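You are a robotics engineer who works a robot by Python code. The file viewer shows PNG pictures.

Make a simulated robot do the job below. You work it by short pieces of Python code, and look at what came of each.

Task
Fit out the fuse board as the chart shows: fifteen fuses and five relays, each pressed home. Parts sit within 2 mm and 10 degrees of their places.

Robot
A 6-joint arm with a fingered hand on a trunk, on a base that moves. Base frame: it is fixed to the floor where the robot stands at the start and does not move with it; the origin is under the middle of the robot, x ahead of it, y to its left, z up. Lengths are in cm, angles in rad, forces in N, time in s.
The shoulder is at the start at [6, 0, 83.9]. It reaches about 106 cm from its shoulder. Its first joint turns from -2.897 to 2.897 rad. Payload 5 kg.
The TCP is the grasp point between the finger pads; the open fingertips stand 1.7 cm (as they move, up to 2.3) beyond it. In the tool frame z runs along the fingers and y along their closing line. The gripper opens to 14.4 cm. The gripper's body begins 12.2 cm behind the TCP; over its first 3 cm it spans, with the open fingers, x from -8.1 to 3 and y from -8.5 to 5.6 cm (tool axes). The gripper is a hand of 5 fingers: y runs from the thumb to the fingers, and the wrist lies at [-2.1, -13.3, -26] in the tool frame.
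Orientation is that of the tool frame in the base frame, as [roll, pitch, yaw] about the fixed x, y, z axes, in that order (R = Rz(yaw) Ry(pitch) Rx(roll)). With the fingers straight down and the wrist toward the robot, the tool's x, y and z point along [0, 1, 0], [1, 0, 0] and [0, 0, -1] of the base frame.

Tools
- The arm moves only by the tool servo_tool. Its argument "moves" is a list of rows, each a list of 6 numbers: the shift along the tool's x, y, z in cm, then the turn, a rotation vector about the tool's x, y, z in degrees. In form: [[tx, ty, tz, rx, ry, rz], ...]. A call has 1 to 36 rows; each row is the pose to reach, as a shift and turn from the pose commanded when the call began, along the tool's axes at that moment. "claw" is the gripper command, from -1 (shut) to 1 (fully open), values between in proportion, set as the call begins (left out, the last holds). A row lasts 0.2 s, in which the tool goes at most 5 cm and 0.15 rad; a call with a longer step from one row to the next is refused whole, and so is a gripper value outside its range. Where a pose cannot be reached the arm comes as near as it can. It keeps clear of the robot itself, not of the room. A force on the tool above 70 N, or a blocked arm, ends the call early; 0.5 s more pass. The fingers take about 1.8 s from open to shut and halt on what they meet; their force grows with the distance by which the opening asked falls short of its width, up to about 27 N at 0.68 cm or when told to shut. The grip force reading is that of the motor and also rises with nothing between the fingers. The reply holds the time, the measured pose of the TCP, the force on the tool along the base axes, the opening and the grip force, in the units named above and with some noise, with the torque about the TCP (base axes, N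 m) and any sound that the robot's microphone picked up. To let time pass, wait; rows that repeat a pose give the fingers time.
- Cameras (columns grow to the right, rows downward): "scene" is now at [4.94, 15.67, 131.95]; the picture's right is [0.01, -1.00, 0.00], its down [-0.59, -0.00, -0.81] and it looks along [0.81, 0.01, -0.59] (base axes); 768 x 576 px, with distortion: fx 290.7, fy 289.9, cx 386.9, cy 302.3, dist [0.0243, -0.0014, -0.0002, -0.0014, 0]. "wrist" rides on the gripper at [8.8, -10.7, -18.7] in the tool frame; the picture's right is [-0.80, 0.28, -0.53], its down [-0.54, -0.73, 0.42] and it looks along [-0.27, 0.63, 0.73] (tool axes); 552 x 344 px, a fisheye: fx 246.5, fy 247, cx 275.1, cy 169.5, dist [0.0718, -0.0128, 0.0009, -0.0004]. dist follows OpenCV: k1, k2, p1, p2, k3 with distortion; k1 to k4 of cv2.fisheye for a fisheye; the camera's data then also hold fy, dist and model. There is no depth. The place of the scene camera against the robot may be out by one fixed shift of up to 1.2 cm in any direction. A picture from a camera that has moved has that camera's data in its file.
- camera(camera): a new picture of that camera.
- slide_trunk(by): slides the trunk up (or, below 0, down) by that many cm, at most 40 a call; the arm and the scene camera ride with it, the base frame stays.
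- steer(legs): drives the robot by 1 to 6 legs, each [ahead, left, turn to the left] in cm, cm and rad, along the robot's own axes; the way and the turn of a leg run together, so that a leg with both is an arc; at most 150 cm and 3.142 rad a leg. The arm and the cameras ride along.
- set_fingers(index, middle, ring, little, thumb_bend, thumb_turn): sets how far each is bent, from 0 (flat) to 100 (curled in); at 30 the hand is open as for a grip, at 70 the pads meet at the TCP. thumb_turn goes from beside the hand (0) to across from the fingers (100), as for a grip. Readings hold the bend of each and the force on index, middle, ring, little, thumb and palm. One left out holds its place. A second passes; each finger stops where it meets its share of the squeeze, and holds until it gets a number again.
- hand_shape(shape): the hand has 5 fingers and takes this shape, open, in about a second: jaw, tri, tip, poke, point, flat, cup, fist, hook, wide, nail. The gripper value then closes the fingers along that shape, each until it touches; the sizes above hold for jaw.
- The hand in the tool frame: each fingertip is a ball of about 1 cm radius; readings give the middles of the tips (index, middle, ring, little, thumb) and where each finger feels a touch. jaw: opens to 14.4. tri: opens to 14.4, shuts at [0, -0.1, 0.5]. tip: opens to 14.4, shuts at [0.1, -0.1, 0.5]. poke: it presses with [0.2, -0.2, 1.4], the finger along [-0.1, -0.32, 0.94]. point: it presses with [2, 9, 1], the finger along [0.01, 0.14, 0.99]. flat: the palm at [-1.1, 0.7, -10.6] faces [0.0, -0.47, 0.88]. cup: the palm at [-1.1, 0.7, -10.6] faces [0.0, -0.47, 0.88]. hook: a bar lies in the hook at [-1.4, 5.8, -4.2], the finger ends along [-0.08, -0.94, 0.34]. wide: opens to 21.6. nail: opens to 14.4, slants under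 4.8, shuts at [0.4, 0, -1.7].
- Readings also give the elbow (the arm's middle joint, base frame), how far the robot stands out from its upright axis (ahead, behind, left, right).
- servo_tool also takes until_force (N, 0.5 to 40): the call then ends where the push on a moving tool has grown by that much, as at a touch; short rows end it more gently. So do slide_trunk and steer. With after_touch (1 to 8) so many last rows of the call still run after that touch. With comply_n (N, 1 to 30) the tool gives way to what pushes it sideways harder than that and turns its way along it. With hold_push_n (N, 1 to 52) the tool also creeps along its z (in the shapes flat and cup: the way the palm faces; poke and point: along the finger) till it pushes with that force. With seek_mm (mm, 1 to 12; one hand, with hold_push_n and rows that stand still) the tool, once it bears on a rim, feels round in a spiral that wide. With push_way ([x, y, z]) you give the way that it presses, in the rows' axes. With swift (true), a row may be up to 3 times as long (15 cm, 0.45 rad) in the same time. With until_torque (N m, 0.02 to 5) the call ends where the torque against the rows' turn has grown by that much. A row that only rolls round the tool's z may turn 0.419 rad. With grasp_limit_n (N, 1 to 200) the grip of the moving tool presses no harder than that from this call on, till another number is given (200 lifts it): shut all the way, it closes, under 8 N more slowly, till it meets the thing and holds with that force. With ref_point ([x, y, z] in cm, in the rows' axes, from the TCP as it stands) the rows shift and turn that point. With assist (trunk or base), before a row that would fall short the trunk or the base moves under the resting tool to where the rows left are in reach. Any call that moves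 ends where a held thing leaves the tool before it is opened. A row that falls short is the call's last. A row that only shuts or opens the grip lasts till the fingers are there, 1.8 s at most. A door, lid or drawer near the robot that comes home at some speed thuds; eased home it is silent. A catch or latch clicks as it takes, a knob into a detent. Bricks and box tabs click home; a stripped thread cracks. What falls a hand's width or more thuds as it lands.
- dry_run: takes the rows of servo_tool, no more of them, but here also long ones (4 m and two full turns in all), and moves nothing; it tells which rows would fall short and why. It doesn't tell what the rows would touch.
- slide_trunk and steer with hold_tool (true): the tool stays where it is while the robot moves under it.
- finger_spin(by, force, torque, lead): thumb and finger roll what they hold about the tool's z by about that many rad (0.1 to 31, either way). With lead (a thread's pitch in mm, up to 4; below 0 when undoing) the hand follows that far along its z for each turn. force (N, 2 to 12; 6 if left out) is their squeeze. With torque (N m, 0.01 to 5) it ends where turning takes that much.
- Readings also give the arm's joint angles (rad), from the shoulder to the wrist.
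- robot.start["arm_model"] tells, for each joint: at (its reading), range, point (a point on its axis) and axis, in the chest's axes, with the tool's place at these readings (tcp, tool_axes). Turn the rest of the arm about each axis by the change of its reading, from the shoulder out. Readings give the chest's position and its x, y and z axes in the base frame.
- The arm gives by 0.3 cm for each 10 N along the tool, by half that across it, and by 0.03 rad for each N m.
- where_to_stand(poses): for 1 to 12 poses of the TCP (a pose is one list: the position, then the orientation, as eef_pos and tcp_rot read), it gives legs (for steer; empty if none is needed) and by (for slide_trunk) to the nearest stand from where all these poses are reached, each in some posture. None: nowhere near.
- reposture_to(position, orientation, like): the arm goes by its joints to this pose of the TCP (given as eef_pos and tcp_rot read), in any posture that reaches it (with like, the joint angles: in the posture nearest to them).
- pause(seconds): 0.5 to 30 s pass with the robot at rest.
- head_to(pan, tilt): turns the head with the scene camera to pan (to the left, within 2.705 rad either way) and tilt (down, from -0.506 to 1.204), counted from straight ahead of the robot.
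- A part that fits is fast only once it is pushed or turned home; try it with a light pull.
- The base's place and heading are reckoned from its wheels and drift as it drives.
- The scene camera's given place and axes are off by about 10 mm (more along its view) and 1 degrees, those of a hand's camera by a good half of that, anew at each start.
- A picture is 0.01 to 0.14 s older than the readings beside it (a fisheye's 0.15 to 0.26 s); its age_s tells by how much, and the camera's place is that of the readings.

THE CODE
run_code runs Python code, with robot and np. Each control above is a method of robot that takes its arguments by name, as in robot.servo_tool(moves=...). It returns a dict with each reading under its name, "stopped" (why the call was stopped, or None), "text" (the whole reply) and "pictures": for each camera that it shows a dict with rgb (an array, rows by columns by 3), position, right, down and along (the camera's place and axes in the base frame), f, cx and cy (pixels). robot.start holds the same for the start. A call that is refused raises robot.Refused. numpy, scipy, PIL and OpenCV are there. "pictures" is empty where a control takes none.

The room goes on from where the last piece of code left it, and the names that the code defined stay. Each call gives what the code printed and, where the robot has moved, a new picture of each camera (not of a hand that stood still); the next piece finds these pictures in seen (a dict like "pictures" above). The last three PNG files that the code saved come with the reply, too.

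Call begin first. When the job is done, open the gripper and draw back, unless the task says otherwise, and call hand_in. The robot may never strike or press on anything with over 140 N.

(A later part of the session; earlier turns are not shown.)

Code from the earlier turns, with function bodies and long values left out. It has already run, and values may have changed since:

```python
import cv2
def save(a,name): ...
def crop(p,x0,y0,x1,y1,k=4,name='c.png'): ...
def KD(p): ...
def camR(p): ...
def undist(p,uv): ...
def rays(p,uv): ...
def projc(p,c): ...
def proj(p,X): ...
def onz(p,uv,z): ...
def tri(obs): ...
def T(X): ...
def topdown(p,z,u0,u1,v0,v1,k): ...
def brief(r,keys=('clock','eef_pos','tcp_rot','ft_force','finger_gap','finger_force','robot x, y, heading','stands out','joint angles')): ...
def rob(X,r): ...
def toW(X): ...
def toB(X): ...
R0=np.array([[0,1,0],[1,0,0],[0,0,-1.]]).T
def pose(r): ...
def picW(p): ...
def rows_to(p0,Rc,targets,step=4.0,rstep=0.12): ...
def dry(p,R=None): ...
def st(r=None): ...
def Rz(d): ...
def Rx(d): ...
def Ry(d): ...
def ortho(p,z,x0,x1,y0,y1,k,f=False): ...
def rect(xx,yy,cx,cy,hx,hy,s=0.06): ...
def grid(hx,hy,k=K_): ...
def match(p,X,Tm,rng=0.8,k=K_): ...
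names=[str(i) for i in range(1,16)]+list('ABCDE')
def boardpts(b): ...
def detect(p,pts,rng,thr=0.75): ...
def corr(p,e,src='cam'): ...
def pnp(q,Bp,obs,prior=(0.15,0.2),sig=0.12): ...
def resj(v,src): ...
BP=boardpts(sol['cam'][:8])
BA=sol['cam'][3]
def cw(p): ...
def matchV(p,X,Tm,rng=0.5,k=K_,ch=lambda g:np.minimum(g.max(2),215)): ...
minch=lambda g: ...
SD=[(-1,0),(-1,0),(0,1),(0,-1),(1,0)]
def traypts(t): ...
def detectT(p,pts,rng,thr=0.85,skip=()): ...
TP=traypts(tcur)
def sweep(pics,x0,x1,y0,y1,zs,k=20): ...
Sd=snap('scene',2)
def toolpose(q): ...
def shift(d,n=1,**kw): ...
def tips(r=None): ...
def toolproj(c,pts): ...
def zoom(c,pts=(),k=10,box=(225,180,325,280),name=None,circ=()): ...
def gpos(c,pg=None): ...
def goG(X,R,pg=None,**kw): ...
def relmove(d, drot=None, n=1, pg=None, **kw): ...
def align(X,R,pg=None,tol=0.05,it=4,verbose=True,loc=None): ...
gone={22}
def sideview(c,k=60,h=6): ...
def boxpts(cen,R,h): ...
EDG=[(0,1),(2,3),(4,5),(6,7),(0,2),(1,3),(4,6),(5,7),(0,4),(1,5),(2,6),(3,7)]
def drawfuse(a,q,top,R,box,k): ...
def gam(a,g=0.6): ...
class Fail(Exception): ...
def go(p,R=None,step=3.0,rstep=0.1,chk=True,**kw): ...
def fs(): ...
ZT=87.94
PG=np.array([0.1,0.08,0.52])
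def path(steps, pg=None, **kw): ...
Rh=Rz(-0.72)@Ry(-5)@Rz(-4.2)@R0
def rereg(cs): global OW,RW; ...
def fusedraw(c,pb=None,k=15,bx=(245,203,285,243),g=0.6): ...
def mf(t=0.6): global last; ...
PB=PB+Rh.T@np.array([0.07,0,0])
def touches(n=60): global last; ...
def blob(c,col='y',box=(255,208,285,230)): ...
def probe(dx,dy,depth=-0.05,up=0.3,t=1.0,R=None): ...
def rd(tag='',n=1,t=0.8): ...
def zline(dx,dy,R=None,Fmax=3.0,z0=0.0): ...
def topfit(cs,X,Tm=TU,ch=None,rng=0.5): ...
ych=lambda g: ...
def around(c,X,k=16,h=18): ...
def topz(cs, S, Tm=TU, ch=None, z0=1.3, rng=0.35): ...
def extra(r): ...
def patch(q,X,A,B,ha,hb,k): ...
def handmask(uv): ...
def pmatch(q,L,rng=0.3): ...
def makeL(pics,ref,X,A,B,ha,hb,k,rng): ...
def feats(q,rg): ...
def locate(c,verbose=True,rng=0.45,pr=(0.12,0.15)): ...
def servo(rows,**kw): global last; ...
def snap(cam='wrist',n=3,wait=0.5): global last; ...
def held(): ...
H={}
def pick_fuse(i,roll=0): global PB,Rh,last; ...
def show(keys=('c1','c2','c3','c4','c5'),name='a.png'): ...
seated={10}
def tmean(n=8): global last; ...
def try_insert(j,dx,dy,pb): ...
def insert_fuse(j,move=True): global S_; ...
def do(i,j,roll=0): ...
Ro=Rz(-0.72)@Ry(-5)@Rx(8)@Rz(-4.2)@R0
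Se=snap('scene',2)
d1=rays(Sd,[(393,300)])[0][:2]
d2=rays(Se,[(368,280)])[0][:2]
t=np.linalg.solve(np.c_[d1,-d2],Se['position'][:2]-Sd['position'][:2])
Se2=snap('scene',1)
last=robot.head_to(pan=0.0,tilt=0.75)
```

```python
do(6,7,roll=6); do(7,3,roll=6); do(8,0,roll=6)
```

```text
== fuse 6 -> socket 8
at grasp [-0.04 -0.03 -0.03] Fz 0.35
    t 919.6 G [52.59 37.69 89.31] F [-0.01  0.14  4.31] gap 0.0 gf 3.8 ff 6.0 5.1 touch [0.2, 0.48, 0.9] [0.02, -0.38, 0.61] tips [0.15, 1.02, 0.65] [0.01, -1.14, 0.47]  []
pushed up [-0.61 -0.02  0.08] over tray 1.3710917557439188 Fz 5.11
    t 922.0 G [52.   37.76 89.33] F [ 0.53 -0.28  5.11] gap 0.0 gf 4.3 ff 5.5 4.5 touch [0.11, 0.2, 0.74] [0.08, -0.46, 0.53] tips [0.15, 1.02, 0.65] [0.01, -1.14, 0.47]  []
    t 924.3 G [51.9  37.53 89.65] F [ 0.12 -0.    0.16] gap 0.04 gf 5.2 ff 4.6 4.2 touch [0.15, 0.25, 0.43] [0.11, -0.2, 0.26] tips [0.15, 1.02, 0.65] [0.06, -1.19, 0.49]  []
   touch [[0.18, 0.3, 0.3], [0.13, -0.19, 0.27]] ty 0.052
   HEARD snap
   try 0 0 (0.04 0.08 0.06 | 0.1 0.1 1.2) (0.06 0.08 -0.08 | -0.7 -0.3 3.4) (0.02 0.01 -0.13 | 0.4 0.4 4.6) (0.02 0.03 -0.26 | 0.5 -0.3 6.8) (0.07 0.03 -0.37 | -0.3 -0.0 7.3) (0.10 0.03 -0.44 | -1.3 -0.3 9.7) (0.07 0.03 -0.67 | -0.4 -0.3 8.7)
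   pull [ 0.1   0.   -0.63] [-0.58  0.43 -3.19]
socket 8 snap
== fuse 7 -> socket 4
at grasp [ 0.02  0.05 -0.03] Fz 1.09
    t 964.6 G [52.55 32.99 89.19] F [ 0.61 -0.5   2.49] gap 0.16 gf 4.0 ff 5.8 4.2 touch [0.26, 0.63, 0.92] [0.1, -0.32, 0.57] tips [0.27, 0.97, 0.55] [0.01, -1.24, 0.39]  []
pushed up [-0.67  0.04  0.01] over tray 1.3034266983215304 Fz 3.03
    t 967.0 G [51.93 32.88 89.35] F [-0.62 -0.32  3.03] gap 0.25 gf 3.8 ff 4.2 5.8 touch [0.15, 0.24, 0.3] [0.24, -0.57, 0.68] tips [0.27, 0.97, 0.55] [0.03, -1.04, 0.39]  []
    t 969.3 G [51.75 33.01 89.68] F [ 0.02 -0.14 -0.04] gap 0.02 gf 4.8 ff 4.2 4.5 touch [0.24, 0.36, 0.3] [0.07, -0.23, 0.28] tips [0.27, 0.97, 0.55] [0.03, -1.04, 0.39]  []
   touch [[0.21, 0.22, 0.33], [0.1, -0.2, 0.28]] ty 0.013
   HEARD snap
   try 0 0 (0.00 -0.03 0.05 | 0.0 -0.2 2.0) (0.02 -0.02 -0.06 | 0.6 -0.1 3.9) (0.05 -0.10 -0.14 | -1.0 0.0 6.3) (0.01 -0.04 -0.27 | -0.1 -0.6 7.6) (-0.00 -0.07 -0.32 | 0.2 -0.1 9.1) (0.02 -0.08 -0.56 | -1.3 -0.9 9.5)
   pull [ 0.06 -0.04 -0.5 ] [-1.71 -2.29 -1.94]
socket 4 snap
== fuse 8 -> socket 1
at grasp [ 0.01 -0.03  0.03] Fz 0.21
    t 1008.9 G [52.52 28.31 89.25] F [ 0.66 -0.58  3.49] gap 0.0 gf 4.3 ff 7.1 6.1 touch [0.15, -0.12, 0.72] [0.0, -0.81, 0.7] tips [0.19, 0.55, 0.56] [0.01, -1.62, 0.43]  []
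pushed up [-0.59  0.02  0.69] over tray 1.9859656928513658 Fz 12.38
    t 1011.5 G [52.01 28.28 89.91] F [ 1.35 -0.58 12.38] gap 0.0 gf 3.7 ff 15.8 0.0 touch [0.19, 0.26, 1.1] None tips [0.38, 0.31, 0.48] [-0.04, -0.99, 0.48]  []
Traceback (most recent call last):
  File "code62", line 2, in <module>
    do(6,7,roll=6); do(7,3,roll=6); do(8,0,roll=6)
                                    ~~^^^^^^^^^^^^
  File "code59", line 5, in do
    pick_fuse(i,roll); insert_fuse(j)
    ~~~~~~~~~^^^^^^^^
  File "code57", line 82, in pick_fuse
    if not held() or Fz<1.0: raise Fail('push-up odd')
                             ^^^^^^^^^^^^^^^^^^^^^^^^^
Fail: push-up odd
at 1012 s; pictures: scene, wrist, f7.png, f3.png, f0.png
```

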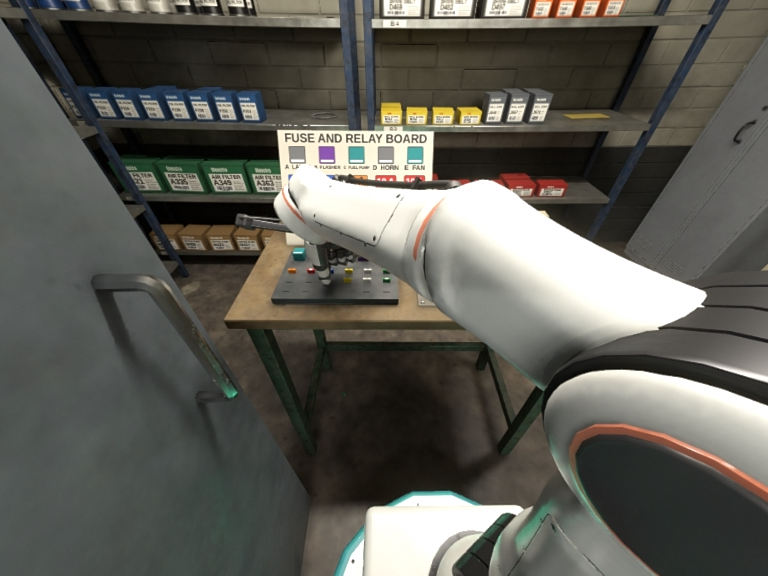

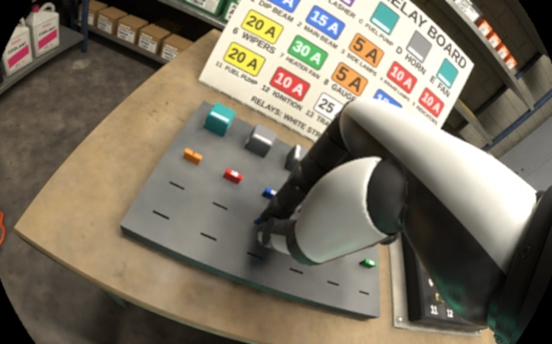

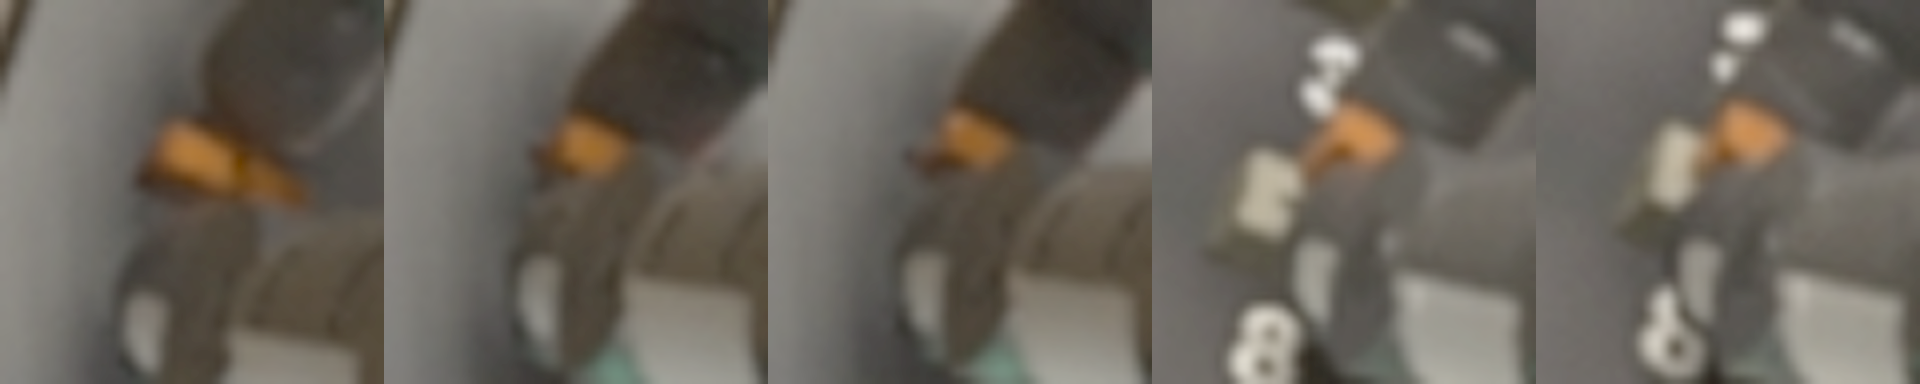

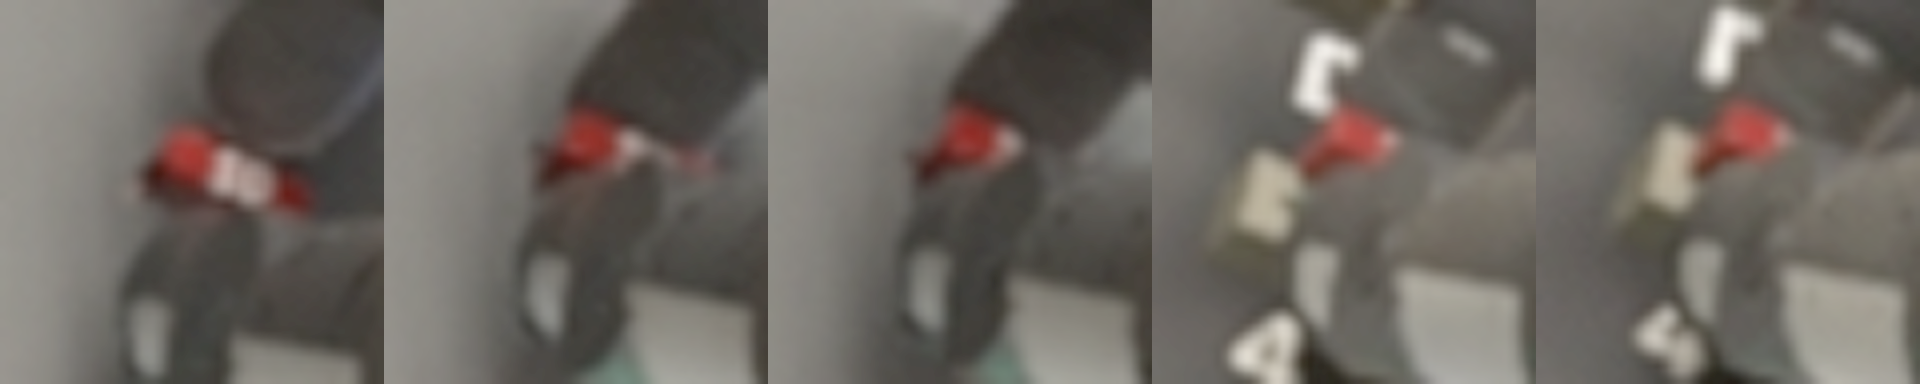

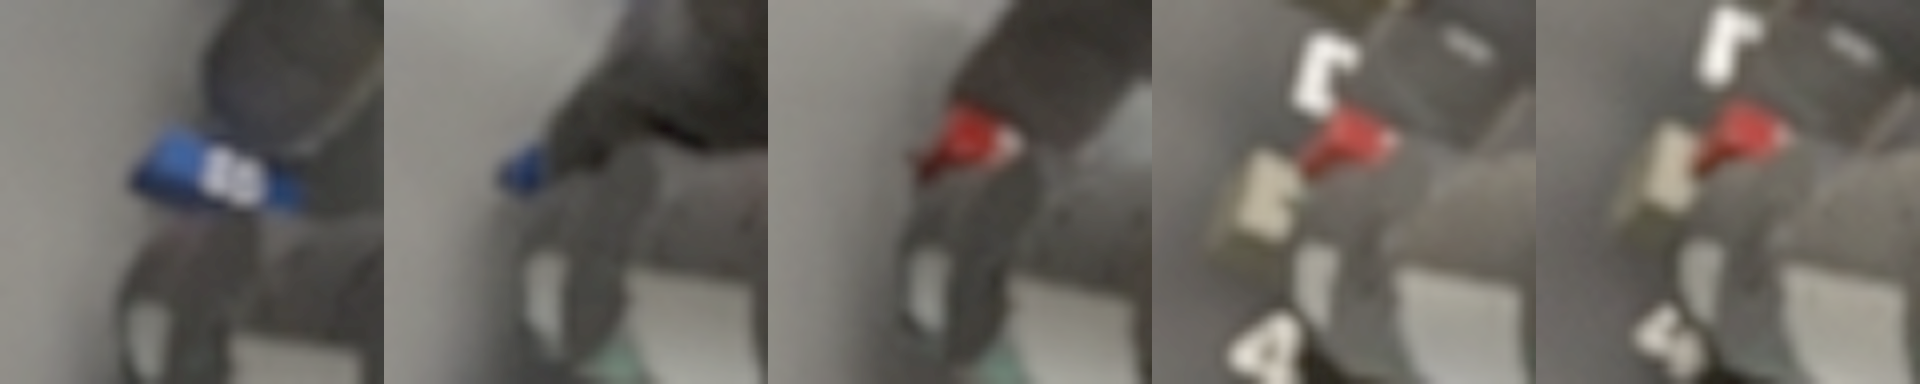

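```python
shift([0,0,4],5); gone.discard(8); servo([[0]*6]*2,claw=-0.85)
goG([56,20,95],Rh); ca=locate(snap()); goG([60,24,96],Rh); cb=locate(snap()); goG([54,26,96],Rh); cc=locate(snap())
print(topz([ca,cb,cc],np.r_[TP[8][:2],88.0],ch=lambda g:g.max(2)))
save(np.vstack([np.hstack([around(c,TP[8],k=10,h=24) for c in(ca,cb,cc)]),ortho(cb['q'],89.23,47,58,16,40,60)]),'a.png')
```

```text
vis [55.83 19.88 95.22] [ 6.26 -4.91 -4.64] vis-read [-0.02  0.06  0.03] n 52 res 0.29
  vis [59.83 24.07 96.57] [ 6.47 -4.66 -4.37] vis-read [-0.13  0.12 -0.06] n 45 res 0.28
  vis [53.7  25.76 96.5 ] [ 6.16 -4.96 -4.39] vis-read [-0.18  0.14 -0.03] n 38 res 0.36
(array([0.03, 0.07, 1.24]), np.float64(0.1))
at 1021 s; pictures: scene, wrist, a.png
```

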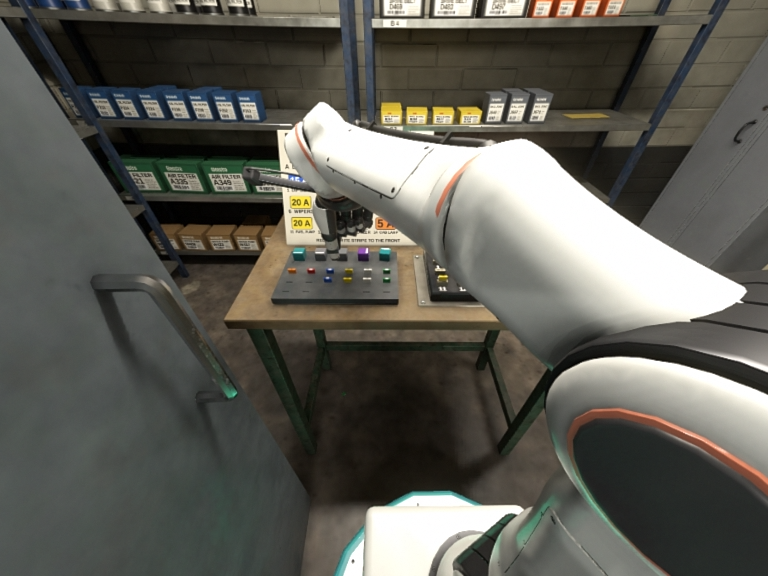

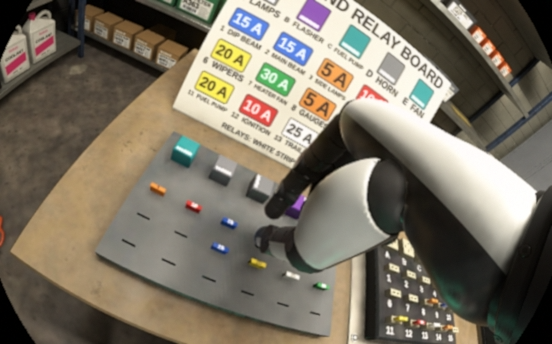

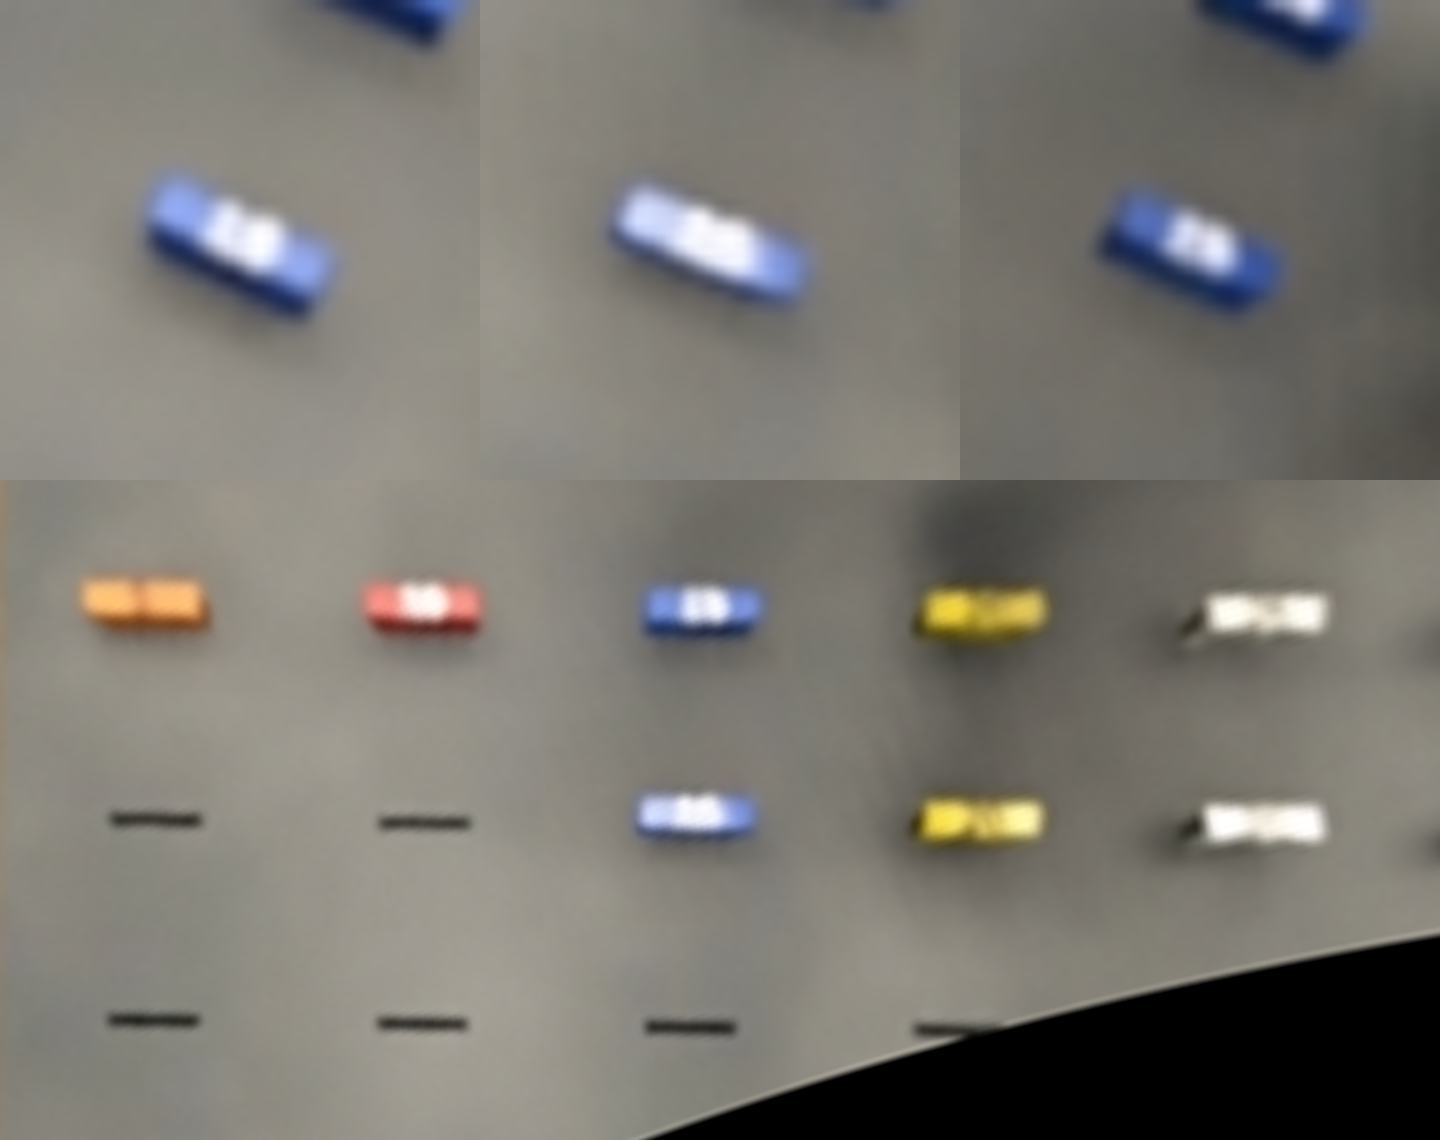

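```python
TP[8]+=[0.03,0.06,0]
def grasp_upright(F0,Rg,zt=None):
    zt=ZT if zt is None else zt
    for att in range(3):
        goG([F0[0],F0[1],zt+2.85],Rg,claw=-0.85); c=align([F0[0],F0[1],zt+2.85],Rg,verbose=False)
        if not 0.7<last['finger_gap']<1.5: raise Fail('gap %s'%last['finger_gap'])
        r=shift([0,0,-1.25],3,until_force=4)
        if r['stopped']: raise Fail('early touch')
        c=align([F0[0],F0[1],zt+1.58],Rg,tol=0.05,verbose=False,it=5)
        shift([0,0,zt+1.31-gpos(c)[2]],2)
        c1=locate(snap(n=2),False); e=gpos(c1)-F0
        if abs(e[0])>0.1 or abs(e[1])>0.15:
            relmove([-e[0],-e[1],0]); c1=locate(snap(n=2),False); e=gpos(c1)-F0
        servo([[0]*6]*2,claw=-1,grasp_limit_n=4,hold_push_n=2)
        ti,tt=tips(); mid=(ti[1]+tt[1])/2; print('at grasp',e,'tips mid',round(mid,2),'ff',last['finger forces'][0],last['finger forces'][4],last.get('touch')[0],last.get('touch')[4])
        if held() and abs(mid+0.06)<0.17: return c1,e
        print('   off centre, again'); servo([[0]*6]*3,claw=-0.85); shift([0,0,1.5],3)
    raise Fail('no centred grip')
def pick_fuse(i,roll=0):
    global last,PB,Rh
    F0=TP[i]-[0.02,0,0]; Rg=Rz(-0.72)@Ry(0.9)@Rx(roll)@Rz(-4.2)@R0; Rh=Rz(-0.72)@Ry(-5)@Rx(roll)@Rz(-4.2)@R0
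    p=pose(last)[0]
    if p[2]<95: go([p[0],p[1],95.5],pose(last)[1])
    if last['shape']!='tip':
        p=pose(last)[0]; go([min(p[0],56),p[1],max(p[2],98)],R0); last=robot.hand_shape(shape='tip'); servo([[0]*6]*2,claw=-0.85)
    goG([F0[0],F0[1],94.5],Rg,claw=-0.85)
    c1,e=grasp_upright(F0,Rg)
    Z=[0,0,0]; A=[0,-5.9,0]
    path([([0,0,0.5],Z),([0,0,0.95],Z),([-0.35,0,0.95],[0,-3,0]),([-0.7,0,0.9],A),([-0.7,0,0.65],A),([-0.7,0,0.45],A),([-0.7,0,0.25],A),([-0.7,0,0.1],A)])
    c2=locate(snap(n=2),False); g=gpos(c2); Fz=last['mean force'][2]; print('pushed up',g-F0,'over tray',round(g[2]-ZT,2),'Fz',Fz)
    H.update(c1=c1,c2=c2)
    if not held() or Fz<1.0 or g[2]-ZT>1.65: fs(); raise Fail('push-up odd')
    gone.add(i)
    PB=PG+Rh.T@np.array([-0.04,-e[1],-(g[2]-ZT)+0.03])
    shift([0,0,0.5],2,grasp_limit_n=5); c3=snap(n=2,wait=1.5); H['c3']=c3
    if not held(): raise Fail('lost')
    shift([0,0,93.0-ZT-0.5],3)
def do(i,j,roll=4):
    print('== fuse',i,'-> socket',names[j])
    try:
        pick_fuse(i,roll); insert_fuse(j)
    except Exception:
        show(); raise
do(8,0); do(9,5); do(10,9)
```

```text
== fuse 8 -> socket 1
at grasp [0.03 0.1  0.04] tips mid -0.09 ff 6.2 4.7 [0.16, 0.47, 0.88] [0.12, -0.31, 0.54]
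pushed up [-0.54  0.08  0.06] over tray 1.35 Fz 2.09
   touch [[0.19, 0.21, 0.37], [0.13, -0.21, 0.3]] ty 0.0
   HEARD snap
   try 0 0 (-0.03 -0.04 0.06 | 0.7 0.0 1.7) (0.02 -0.08 -0.06 | 0.0 0.3 2.4) (-0.01 -0.05 -0.13 | 0.6 -0.2 4.7) (0.04 -0.03 -0.26 | -0.8 -0.2 6.7) (0.01 -0.07 -0.33 | 0.2 -0.0 8.4) (0.01 -0.05 -0.41 | 0.3 -0.1 10.0) (0.03 -0.07 -0.68 | -1.2 -1.1 9.3)
   pull [ 0.02 -0.05 -0.57] [-0.05 -1.01 -2.71]
socket 1 snap
== fuse 9 -> socket 6
at grasp [0.07 0.07 0.06] tips mid -0.06 ff 5.2 4.4 [0.26, 0.45, 0.8] [0.14, -0.32, 0.49]
pushed up [-0.61  0.06 -0.02] over tray 1.27 Fz 1.29
   touch [[0.18, 0.19, 0.44], [0.1, -0.22, 0.37]] ty -0.018
   HEARD snap
   try 0 0 (0.03 -0.02 0.04 | -0.8 0.5 2.3) (0.01 0.02 -0.00 | -0.4 -0.5 3.6) (0.04 0.01 -0.04 | -1.2 -1.1 6.0) (0.05 -0.02 -0.17 | -0.2 -0.4 7.7) (0.04 -0.04 -0.21 | -0.0 -0.8 10.9) (0.02 -0.07 -0.39 | -0.6 -1.0 10.2) (-0.01 -0.08 -0.63 | -0.1 -0.7 9.3)
   pull [-0.03 -0.03 -0.57] [ 0.85 -3.25 -2.66]
socket 6 snap
== fuse 10 -> socket 10
at grasp [ 0.01 -0.03  0.01] tips mid -0.04 ff 4.9 4.8 [0.12, 0.26, 0.69] [0.1, -0.21, 0.55]
pushed up [-0.71  0.04  0.09] over tray 1.38 Fz 0.59
    t 1118.2 G [51.74 18.79 89.51] F [ 0.3  -0.3   0.59] gap 0.03 gf 3.6 ff 3.6 3.9 touch [0.09, 0.32, 0.33] [0.06, -0.23, 0.47] tips [0.17, 1.01, 0.53] [0.03, -1.15, 0.54]  []
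Traceback (most recent call last):
  File "code64", line 45, in <module>
    do(8,0); do(9,5); do(10,9)
                      ~~^^^^^^
  File "code64", line 42, in do
    pick_fuse(i,roll); insert_fuse(j)
    ~~~~~~~~~^^^^^^^^
  File "code64", line 33, in pick_fuse
    if not held() or Fz<1.0 or g[2]-ZT>1.65: fs(); raise Fail('push-up odd')
                                                   ^^^^^^^^^^^^^^^^^^^^^^^^^
Fail: push-up odd
at 1118 s; pictures: scene, wrist, a.png
```

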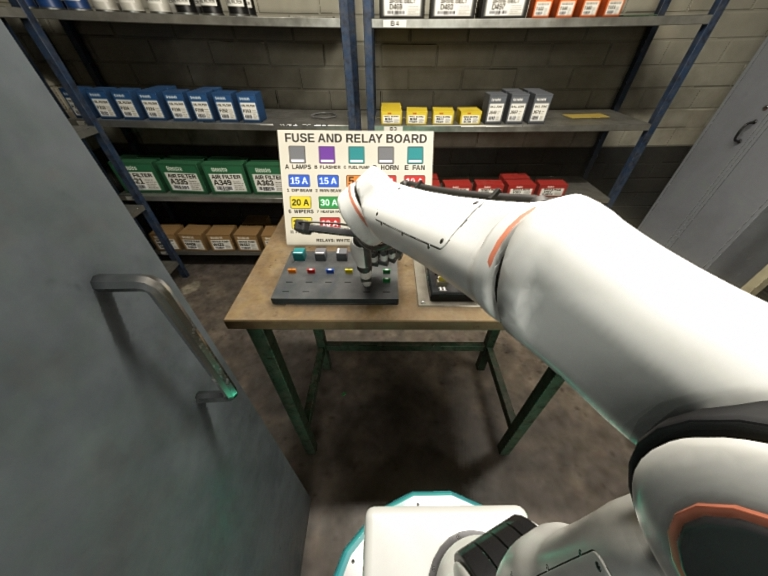

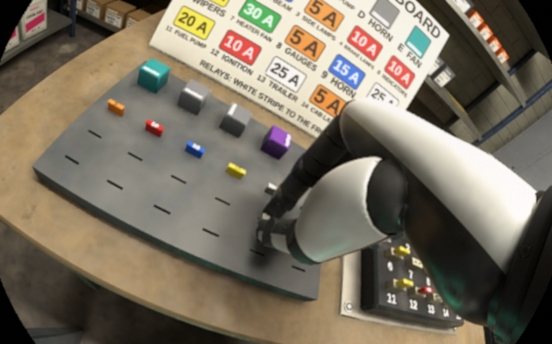

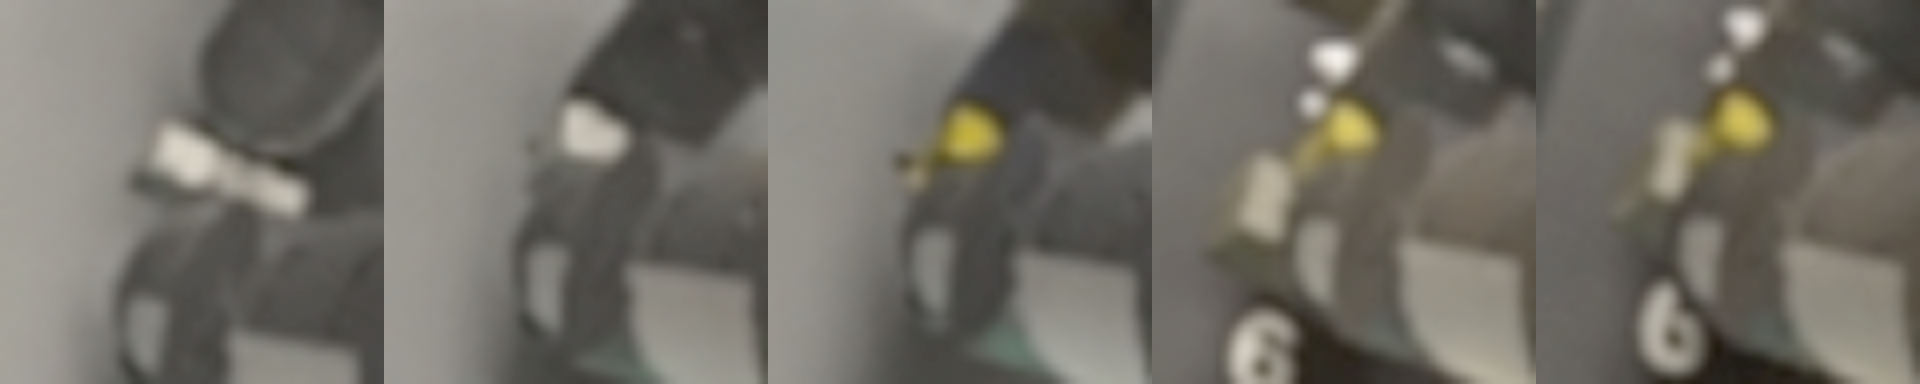

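```python
def finish_pick(i,e1,h):
    global PB
    gone.add(i); PB=PG+Rh.T@np.array([-0.04,-e1,-h+0.03])
    shift([0,0,0.5],2,grasp_limit_n=5); H['c3']=snap(n=2,wait=1.5)
    if not held(): raise Fail('lost')
    shift([0,0,93.0-ZT-0.5],3)
def pick_fuse(i,roll=0):
    global last,Rh
    F0=TP[i]-[0.02,0,0]; Rg=Rz(-0.72)@Ry(0.9)@Rx(roll)@Rz(-4.2)@R0; Rh=Rz(-0.72)@Ry(-5)@Rx(roll)@Rz(-4.2)@R0
    p=pose(last)[0]
    if p[2]<95: go([p[0],p[1],95.5],pose(last)[1])
    if last['shape']!='tip':
        p=pose(last)[0]; go([min(p[0],56),p[1],max(p[2],98)],R0); last=robot.hand_shape(shape='tip'); servo([[0]*6]*2,claw=-0.85)
    goG([F0[0],F0[1],94.5],Rg,claw=-0.85)
    c1,e=grasp_upright(F0,Rg); H['e']=e
    Z=[0,0,0]; A=[0,-5.9,0]
    path([([0,0,0.5],Z),([0,0,0.95],Z),([-0.35,0,0.95],[0,-3,0]),([-0.7,0,0.9],A),([-0.7,0,0.65],A),([-0.7,0,0.45],A),([-0.7,0,0.25],A),([-0.7,0,0.1],A)])
    c2=locate(snap(n=2),False); g=gpos(c2); Fz=last['mean force'][2]; print('pushed up',g-F0,'over tray',round(g[2]-ZT,2),'Fz',Fz)
    H.update(c1=c1,c2=c2)
    if not held() or Fz<0.2 or g[2]-ZT>1.65: fs(); raise Fail('push-up odd')
    finish_pick(i,e[1],g[2]-ZT)
finish_pick(10,-0.03,1.38); insert_fuse(9)
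do(11,6)
```

```text
touch [[0.18, 0.29, 0.39], [0.1, -0.1, 0.39]] ty 0.092
   HEARD snap
   try 0 0 (-0.04 -0.10 -0.05 | 1.3 0.4 1.8) (-0.06 -0.10 -0.15 | 1.3 -0.1 3.5) (-0.05 -0.12 -0.21 | 0.4 0.1 5.3) (-0.01 -0.07 -0.28 | -0.4 -0.8 7.5) (-0.03 -0.06 -0.33 | 0.5 -0.5 8.9) (0.00 -0.09 -0.48 | -0.9 -0.2 9.9) (-0.03 -0.09 -0.70 | 0.9 -0.4 10.9)
   pull [-0.04 -0.04 -0.64] [ 1.16 -1.93 -2.46]
socket 10 snap
== fuse 11 -> socket 7
at grasp [ 0.05 -0.04  0.  ] tips mid 0.02 ff 5.4 4.3 [0.17, 0.64, 0.95] [0.16, -0.21, 0.54]
pushed up [-0.68 -0.01  0.13] over tray 1.42 Fz 1.85
   touch [[0.11, 0.33, 0.3], [0.1, -0.09, 0.28]] ty 0.118
   HEARD snap
   try 0 0 (-0.00 -0.06 -0.02 | 0.7 0.3 1.2) (-0.01 -0.05 -0.16 | 1.2 0.0 2.6) (0.04 -0.05 -0.25 | -0.4 -0.1 5.2) (0.01 -0.06 -0.35 | 0.7 -0.2 6.6) (0.05 -0.08 -0.44 | -0.7 -0.6 8.8) (0.03 -0.12 -0.57 | -0.2 -1.0 9.3) (0.06 -0.13 -0.76 | -1.2 -0.8 9.6)
   pull [ 0.04 -0.1  -0.69] [ 0.71 -0.43 -2.64]
socket 7 snap
at 1188 s; pictures: scene, wrist
```

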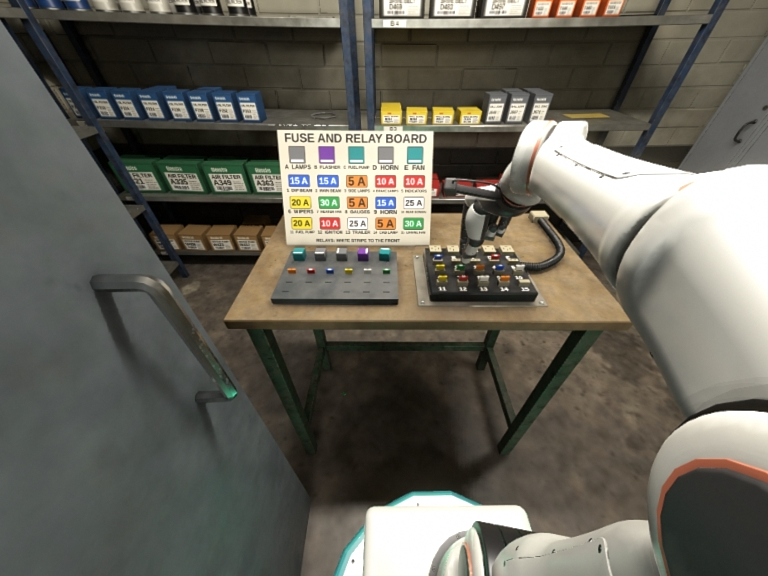

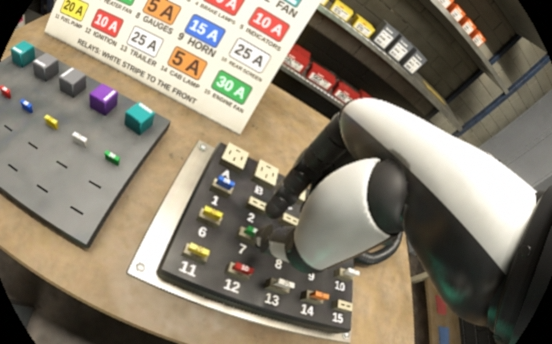

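```python
do(12,2); do(13,4); do(14,1); print(sorted(seated))
```

```text
== fuse 12 -> socket 3
at grasp [-0.05 -0.02  0.07] tips mid -0.07 ff 4.8 4.8 [0.08, 0.28, 0.52] [0.08, -0.19, 0.57]
pushed up [-0.76 -0.    0.15] over tray 1.44 Fz 3.04
   touch [[0.19, 0.31, 0.33], [0.08, -0.22, 0.3]] ty 0.047
   HEARD snap
   try 0 0 (-0.04 0.02 -0.02 | 0.4 0.0 2.1) (-0.06 0.03 -0.13 | 0.8 -0.2 4.0) (-0.01 0.03 -0.21 | -0.3 -0.6 5.7) (-0.03 0.06 -0.34 | -0.2 -0.6 6.5) (-0.06 -0.00 -0.41 | 0.6 0.5 7.5) (-0.03 0.00 -0.53 | -0.6 -0.1 9.6) (-0.05 -0.03 -0.80 | 0.8 -0.9 8.9)
   pull [-0.06 -0.   -0.74] [ 1.78 -1.42 -1.72]
socket 3 snap
== fuse 13 -> socket 5
at grasp [ 0.05 -0.06  0.01] tips mid -0.09 ff 4.6 4.0 [0.24, 0.45, 0.83] [0.12, -0.26, 0.65]
pushed up [-0.79 -0.03  0.06] over tray 1.35 Fz 2.8
   touch [[0.1, 0.24, 0.42], [0.06, -0.21, 0.39]] ty 0.019
   HEARD snap
   try 0 0 (-0.02 -0.06 0.01 | 1.2 -0.2 1.6) (-0.02 -0.06 -0.13 | 1.3 -0.0 3.9) (0.02 -0.08 -0.18 | -0.2 0.0 4.5) (0.01 -0.07 -0.26 | 0.5 0.2 7.4) (0.04 -0.05 -0.30 | -0.9 0.6 9.9) (0.02 -0.07 -0.61 | 0.1 0.1 8.7) (0.02 -0.08 -0.69 | 0.9 0.3 10.3)
   pull [ 0.01 -0.07 -0.63] [ 0.04 -0.21 -2.79]
socket 5 snap
== fuse 14 -> socket 2
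at grasp [-0.03  0.01  0.03] tips mid -0.2 ff 5.4 4.1 [0.25, 0.46, 0.9] [0.1, -0.28, 0.62]
pushed up [-0.77 -0.03  0.26] over tray 1.55 Fz 2.95
   touch [[0.08, 0.27, 0.4], [0.13, -0.23, 0.4]] ty 0.022
   HEARD snap
   try 0 0 (0.11 0.01 0.01 | 0.4 -0.6 1.8) (0.11 -0.03 -0.05 | 1.0 1.1 4.4) (0.13 -0.02 -0.12 | 1.9 0.1 5.7) (0.17 -0.01 -0.22 | 1.4 -0.1 8.5) (0.07 -0.06 -0.54 | -1.2 -0.1 6.7) (0.05 -0.05 -0.61 | -0.3 -0.6 8.3) (0.04 -0.06 -0.70 | -0.1 -0.4 10.1) (0.03 -0.07 -0.89 | -0.1 -0.8 9.6)
   pull [ 0.07 -0.05 -0.8 ] [-0.78 -1.57 -1.95]
socket 2 snap
[0, 1, 2, 3, 4, 5, 6, 7, 8, 9, 10, 11, 12, 13]
at 1326 s; pictures: scene, wrist
```

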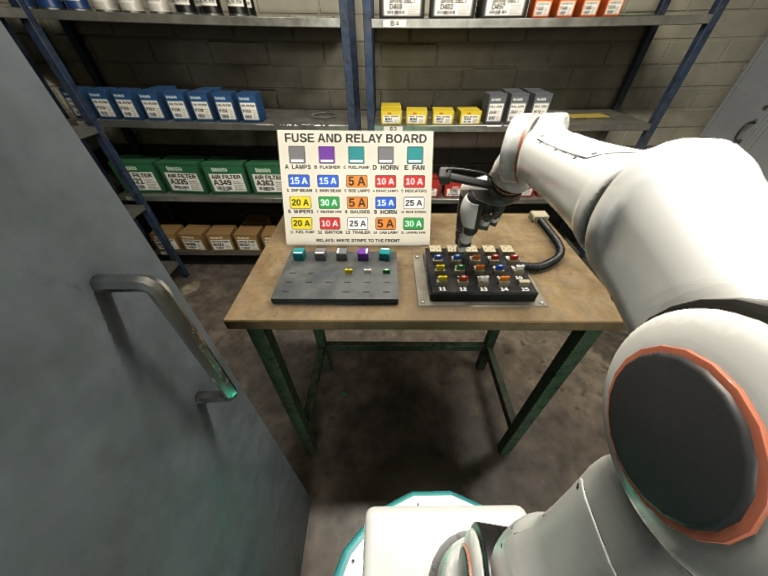

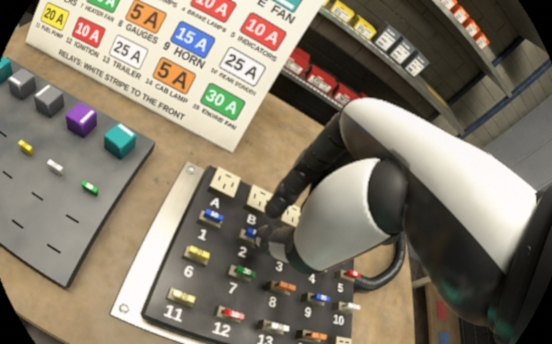

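```python
RC=np.array([TP[18+i]-np.r_[Rz(-0.746)[:2,:2]@(np.array(SD[i])*0.944),0] for i in range(5)]); print(RC)
def Rrel(yaw): return Rz(-0.72+yaw)@Ry(-1.0)@Rz(-1.0)@R0
p=pose(last)[0]; go([p[0],p[1],98],pose(last)[1]); goG([60,8,98],Rrel(0),claw=-0.5); fs()
for X,y in ((BP[16],-90),(BP[19],-90),(BP[19],90),(RC[4],90),(RC[4],-90),(RC[2],-90)):
    print(X,y,dry([X[0],X[1],X[2]+2],Rrel(y)).split('\n')[0])
PG2=np.array([0.05,0.05,0.5])
X=RC[3]
goG([X[0],X[1],96],Rrel(0),PG2); goG([X[0],X[1],92.5],Rrel(0),PG2); c=align([X[0],X[1],92.5],Rrel(0),PG2); print(tips(),last['finger_gap'])
r=shift([0,0,-2.95],6,until_force=4); fs()
c1=align([X[0],X[1],89.55],Rrel(0),PG2); fs()
servo([[0]*6]*3,claw=-1,grasp_limit_n=10); fs()
c2=locate(snap()); fs()
def drawrelay(c,top,R,k=10,bx=(232,185,302,255),g=0.6):
    a=gam(zoom(c,k=k,box=bx),g)
    uv=(proj(c['q'],boxpts(top-R[:,2]*1.235,R,np.array([1.3,1.3,1.235])))-np.array(bx[:2])+0.5)*k
    for i,j in EDG: cv2.line(a,tuple(uv[i].astype(int)),tuple(uv[j].astype(int)),(255,255,0),1,cv2.LINE_AA)
    return a
save(np.hstack([drawrelay(c,X,Rz(-0.72)) for c in(c1,c2)]),'a.png')
```

```text
[[62.55 37.01 90.47]
 [62.47 31.43 90.47]
 [62.4  25.84 90.47]
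 [62.33 20.25 90.47]
 [62.26 14.66 90.47]]
    t 1328.9 G [59.95  8.33 97.89] F [ 0.09 -0.04 -0.3 ] gap 3.58 gf 0.1 ff 0.0 0.0 touch None None tips [0.06, 2.79, 0.53] [-0.01, -2.88, 0.44]  []
[63.06 -3.49 90.61] -90 every row is in reach
[ 62.88 -17.61  90.61] -90 every row is in reach
[ 62.88 -17.61  90.61] 90 would fall short: row 6 (row 6: the arm is stretched; short by 2.7 cm and 0.157 rad; the last pose is in reach with the trunk moved by 10.0 cm; with assist the robot looks for a place from which the rows are in reach)
[62.26 14.66 90.47] 90 every row is in reach
[62.26 14.66 90.47] -90 every row is in reach
[62.4  25.84 90.47] -90 would fall short: row 6 (row 6: joint 5 at its end (1 is at the shoulder); short by 2.2 cm and 0.192 rad; the last pose is in reach with the trunk moved by 10.0 cm; with assist the robot looks for a place from which the rows are in reach)
   align err [ 0.25 -0.1   0.19] [-0.36  0.28 -0.11] 40
   align err [0.05 0.04 0.02] [ 0.18  0.22 -0.11] 40
   align err [-0.02  0.05  0.03] [ 0.23 -0.33 -0.12] 39
   align err [-0.05  0.02 -0.01] [-0.21  0.12 -0.11] 40
   align err [-0.05  0.02 -0.02] [-0.21  0.11 -0.11] 40
(array([0.06, 2.79, 0.53]), array([-0.01, -2.88,  0.44])) 3.58
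    t 1337.1 G [62.33 20.18 89.61] F [-0.74  0.3   0.  ] gap 3.58 gf 0.0 ff 0.0 0.0 touch None None tips [0.06, 2.79, 0.53] [-0.01, -2.88, 0.44]  []
   align err [0.08 0.01 0.05] [-0.27  0.09 -0.13] 32
   align err [-0.02  0.02 -0.03] [-0.18  0.03  0.39] 35
    t 1338.6 G [62.48 20.23 89.65] F [-0.07 -0.1   0.14] gap 3.58 gf 0.0 ff 0.0 0.1 touch None None tips [0.06, 2.79, 0.53] [-0.01, -2.88, 0.44]  []
    t 1340.3 G [62.48 20.23 89.64] F [ 0.27 -0.08 -0.09] gap 2.45 gf 10.5 ff 8.8 8.9 touch [0.06, 1.42, 0.48] [0.13, -1.42, 0.35] tips [0.13, 2.06, 0.48] [0.02, -2.38, 0.45]  []
  vis [62.29 20.18 90.08] [ 0.18 -1.03 -2.11] vis-read [-0.1   0.04 -0.08] n 35 res 0.28
    t 1340.8 G [62.48 20.23 89.64] F [ 0.08 -0.25  0.05] gap 2.45 gf 10.3 ff 8.8 8.8 touch [0.15, 1.48, 0.47] [0.1, -1.43, 0.42] tips [0.13, 2.06, 0.48] [0.02, -2.38, 0.45]  []
at 1341 s; pictures: scene, wrist, a.png
```

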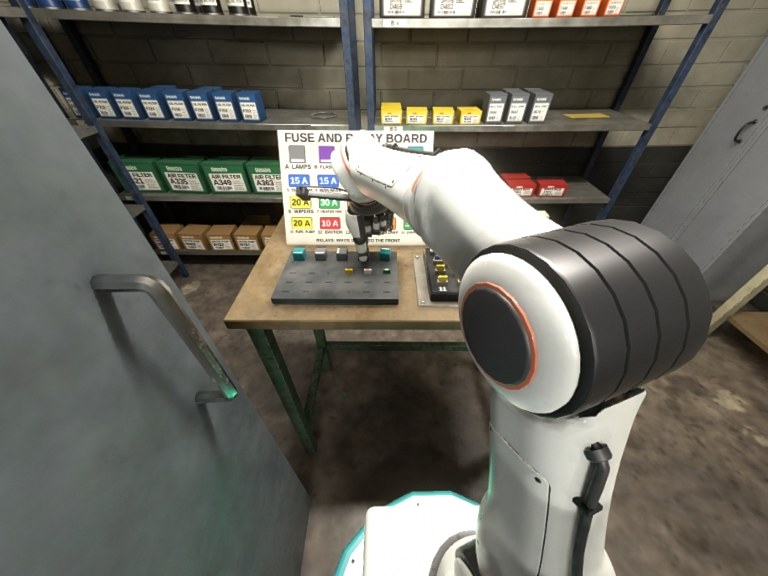

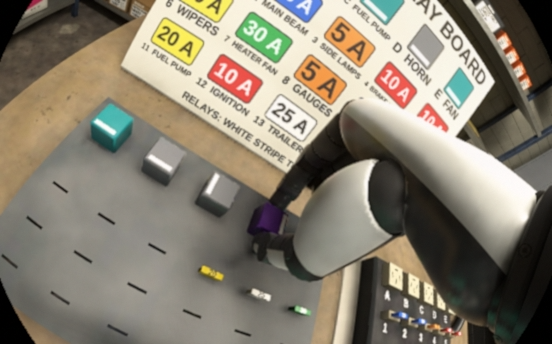

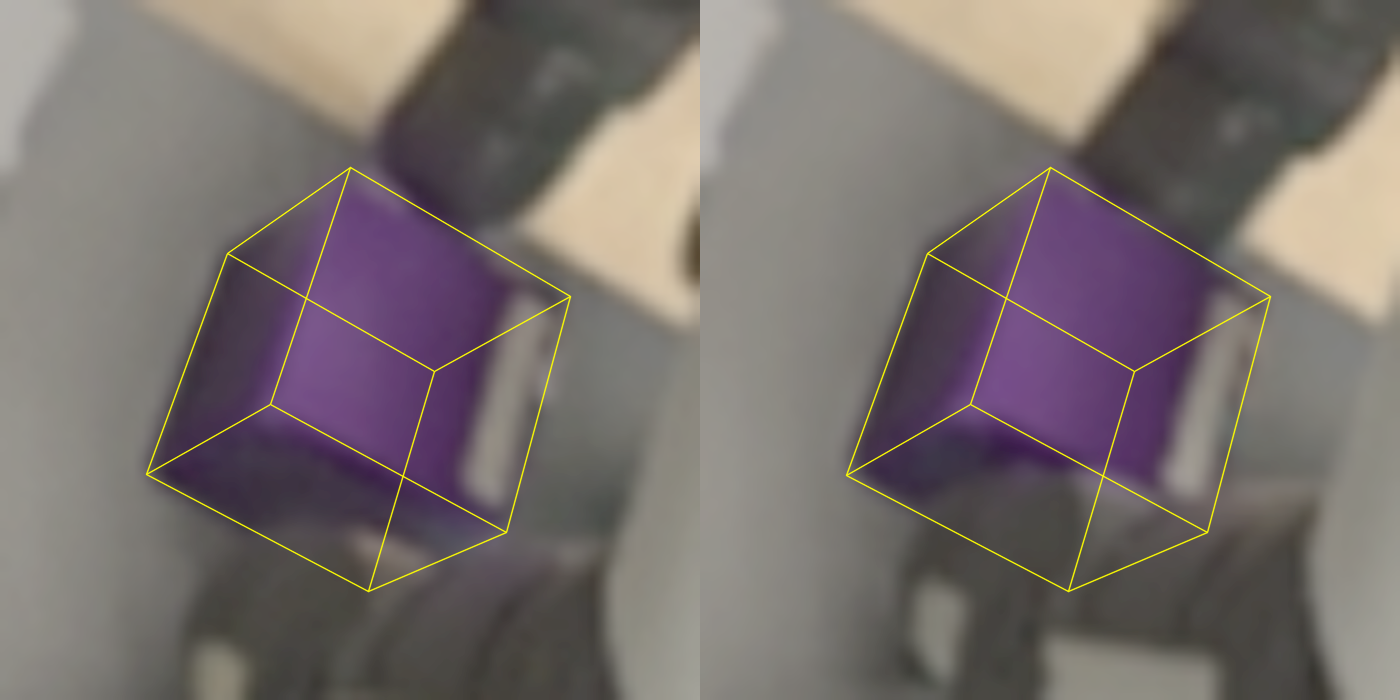

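```python
def relay_frame(c,top,yaw=-0.746):
    return c['vR'].T@(np.array([top[0],top[1],88.0])-c['vp']), c['vR'].T@Rz(yaw)
PBr,RBr=relay_frame(c2,RC[3]); m0=tmean(6); print(PBr,m0.round(2).tolist())
for i in range(3): shift([0,0,0.5],2); fs()
gone.add(21); shift([0,0,6],5); fs()
S_=BP[16].copy(); Rt=Rz(BA-90)@RBr.T
goG([60,6,95.5],Rz(-45)@Rrel(0),PBr); goG([S_[0],S_[1],95.5],Rt,PBr); st()
goG(S_+[0,0,2.2],Rt,PBr); c=align(S_+[0,0,1.8],Rt,PBr); m1=tmean(6); print(m1.round(2).tolist())
c=locate(snap()); Rn=c['vR']@RBr
save(drawrelay(c,gpos(c,PBr)+Rn[:,2]*2.47,Rn,k=12,bx=(222,180,312,270)),'a.png')
```

```text
[0.07 0.   2.08] [[0.11, 1.38, 0.5], [0.1, -1.41, 0.39]]
    t 1344.7 G [62.51 20.28 89.92] F [-0.58 -0.63 -0.3 ] gap 2.45 gf 9.8 ff 8.8 8.9 touch [0.16, 1.41, 0.54] [0.04, -1.38, 0.44] tips [0.13, 2.06, 0.48] [0.02, -2.38, 0.45]  []
    t 1345.3 G [62.41 20.01 90.54] F [ 0.06 -0.13  0.1 ] gap 2.45 gf 10.0 ff 8.9 8.8 touch [0.01, 1.43, 0.5] [0.09, -1.32, 0.4] tips [0.13, 2.06, 0.48] [0.02, -2.38, 0.45]  []
    t 1346.3 G [62.6  20.36 91.23] F [-0.59 -0.41  0.2 ] gap 2.45 gf 10.0 ff 8.8 9.0 touch [0.07, 1.4, 0.51] [0.01, -1.36, 0.36] tips [0.13, 2.06, 0.48] [0.02, -2.38, 0.45]  []
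    t 1347.7 G [62.68 20.31 97.18] F [-0.08 -0.72 -0.1 ] gap 2.45 gf 9.8 ff 8.8 8.9 touch [0.15, 1.38, 0.52] [0.12, -1.43, 0.45] tips [0.13, 2.06, 0.48] [0.02, -2.38, 0.45]  []
t 1351.9 p [63.04 -3.39 97.33] rot [ -0.09  -1.25 -92.05] F [ 0.31 -0.56 -0.3 ] gap 2.46 gf 10.1 q [-0.166, 0.585, 0.0, 0.841, -1.48, 2.257, 0.833] elbow [ 21.47   3.85 113.38] chest [-6.87  0.11 86.08] stop None
few landmarks 1
   align err [ 0.13  0.35 -0.43] [ 0.17 -0.49 -0.  ] 1
few landmarks 1
   align err [-0.12 -0.02 -0.05] [ 0.14 -0.16 -0.07] 1
few landmarks 1
   align err [ 0.06 -0.17  0.01] [ 0.21 -0.11 -0.01] 1
few landmarks 0
   align err [-0.16  0.09 -0.05] [ 0.21 -0.03 -0.03] 0
few landmarks 0
   align err [-0.05  0.01  0.02] [ 0.25 -0.03  0.02] 0
[[-0.0, 1.38, 0.51], [-0.02, -1.38, 0.4]]
few landmarks 0
  vis [63.03 -3.45 94.45] [ -0.9   -1.13 -92.07] vis-read [ 0.24 -0.21 -0.06] n 0 res None
at 1361 s; pictures: scene, wrist, a.png
```

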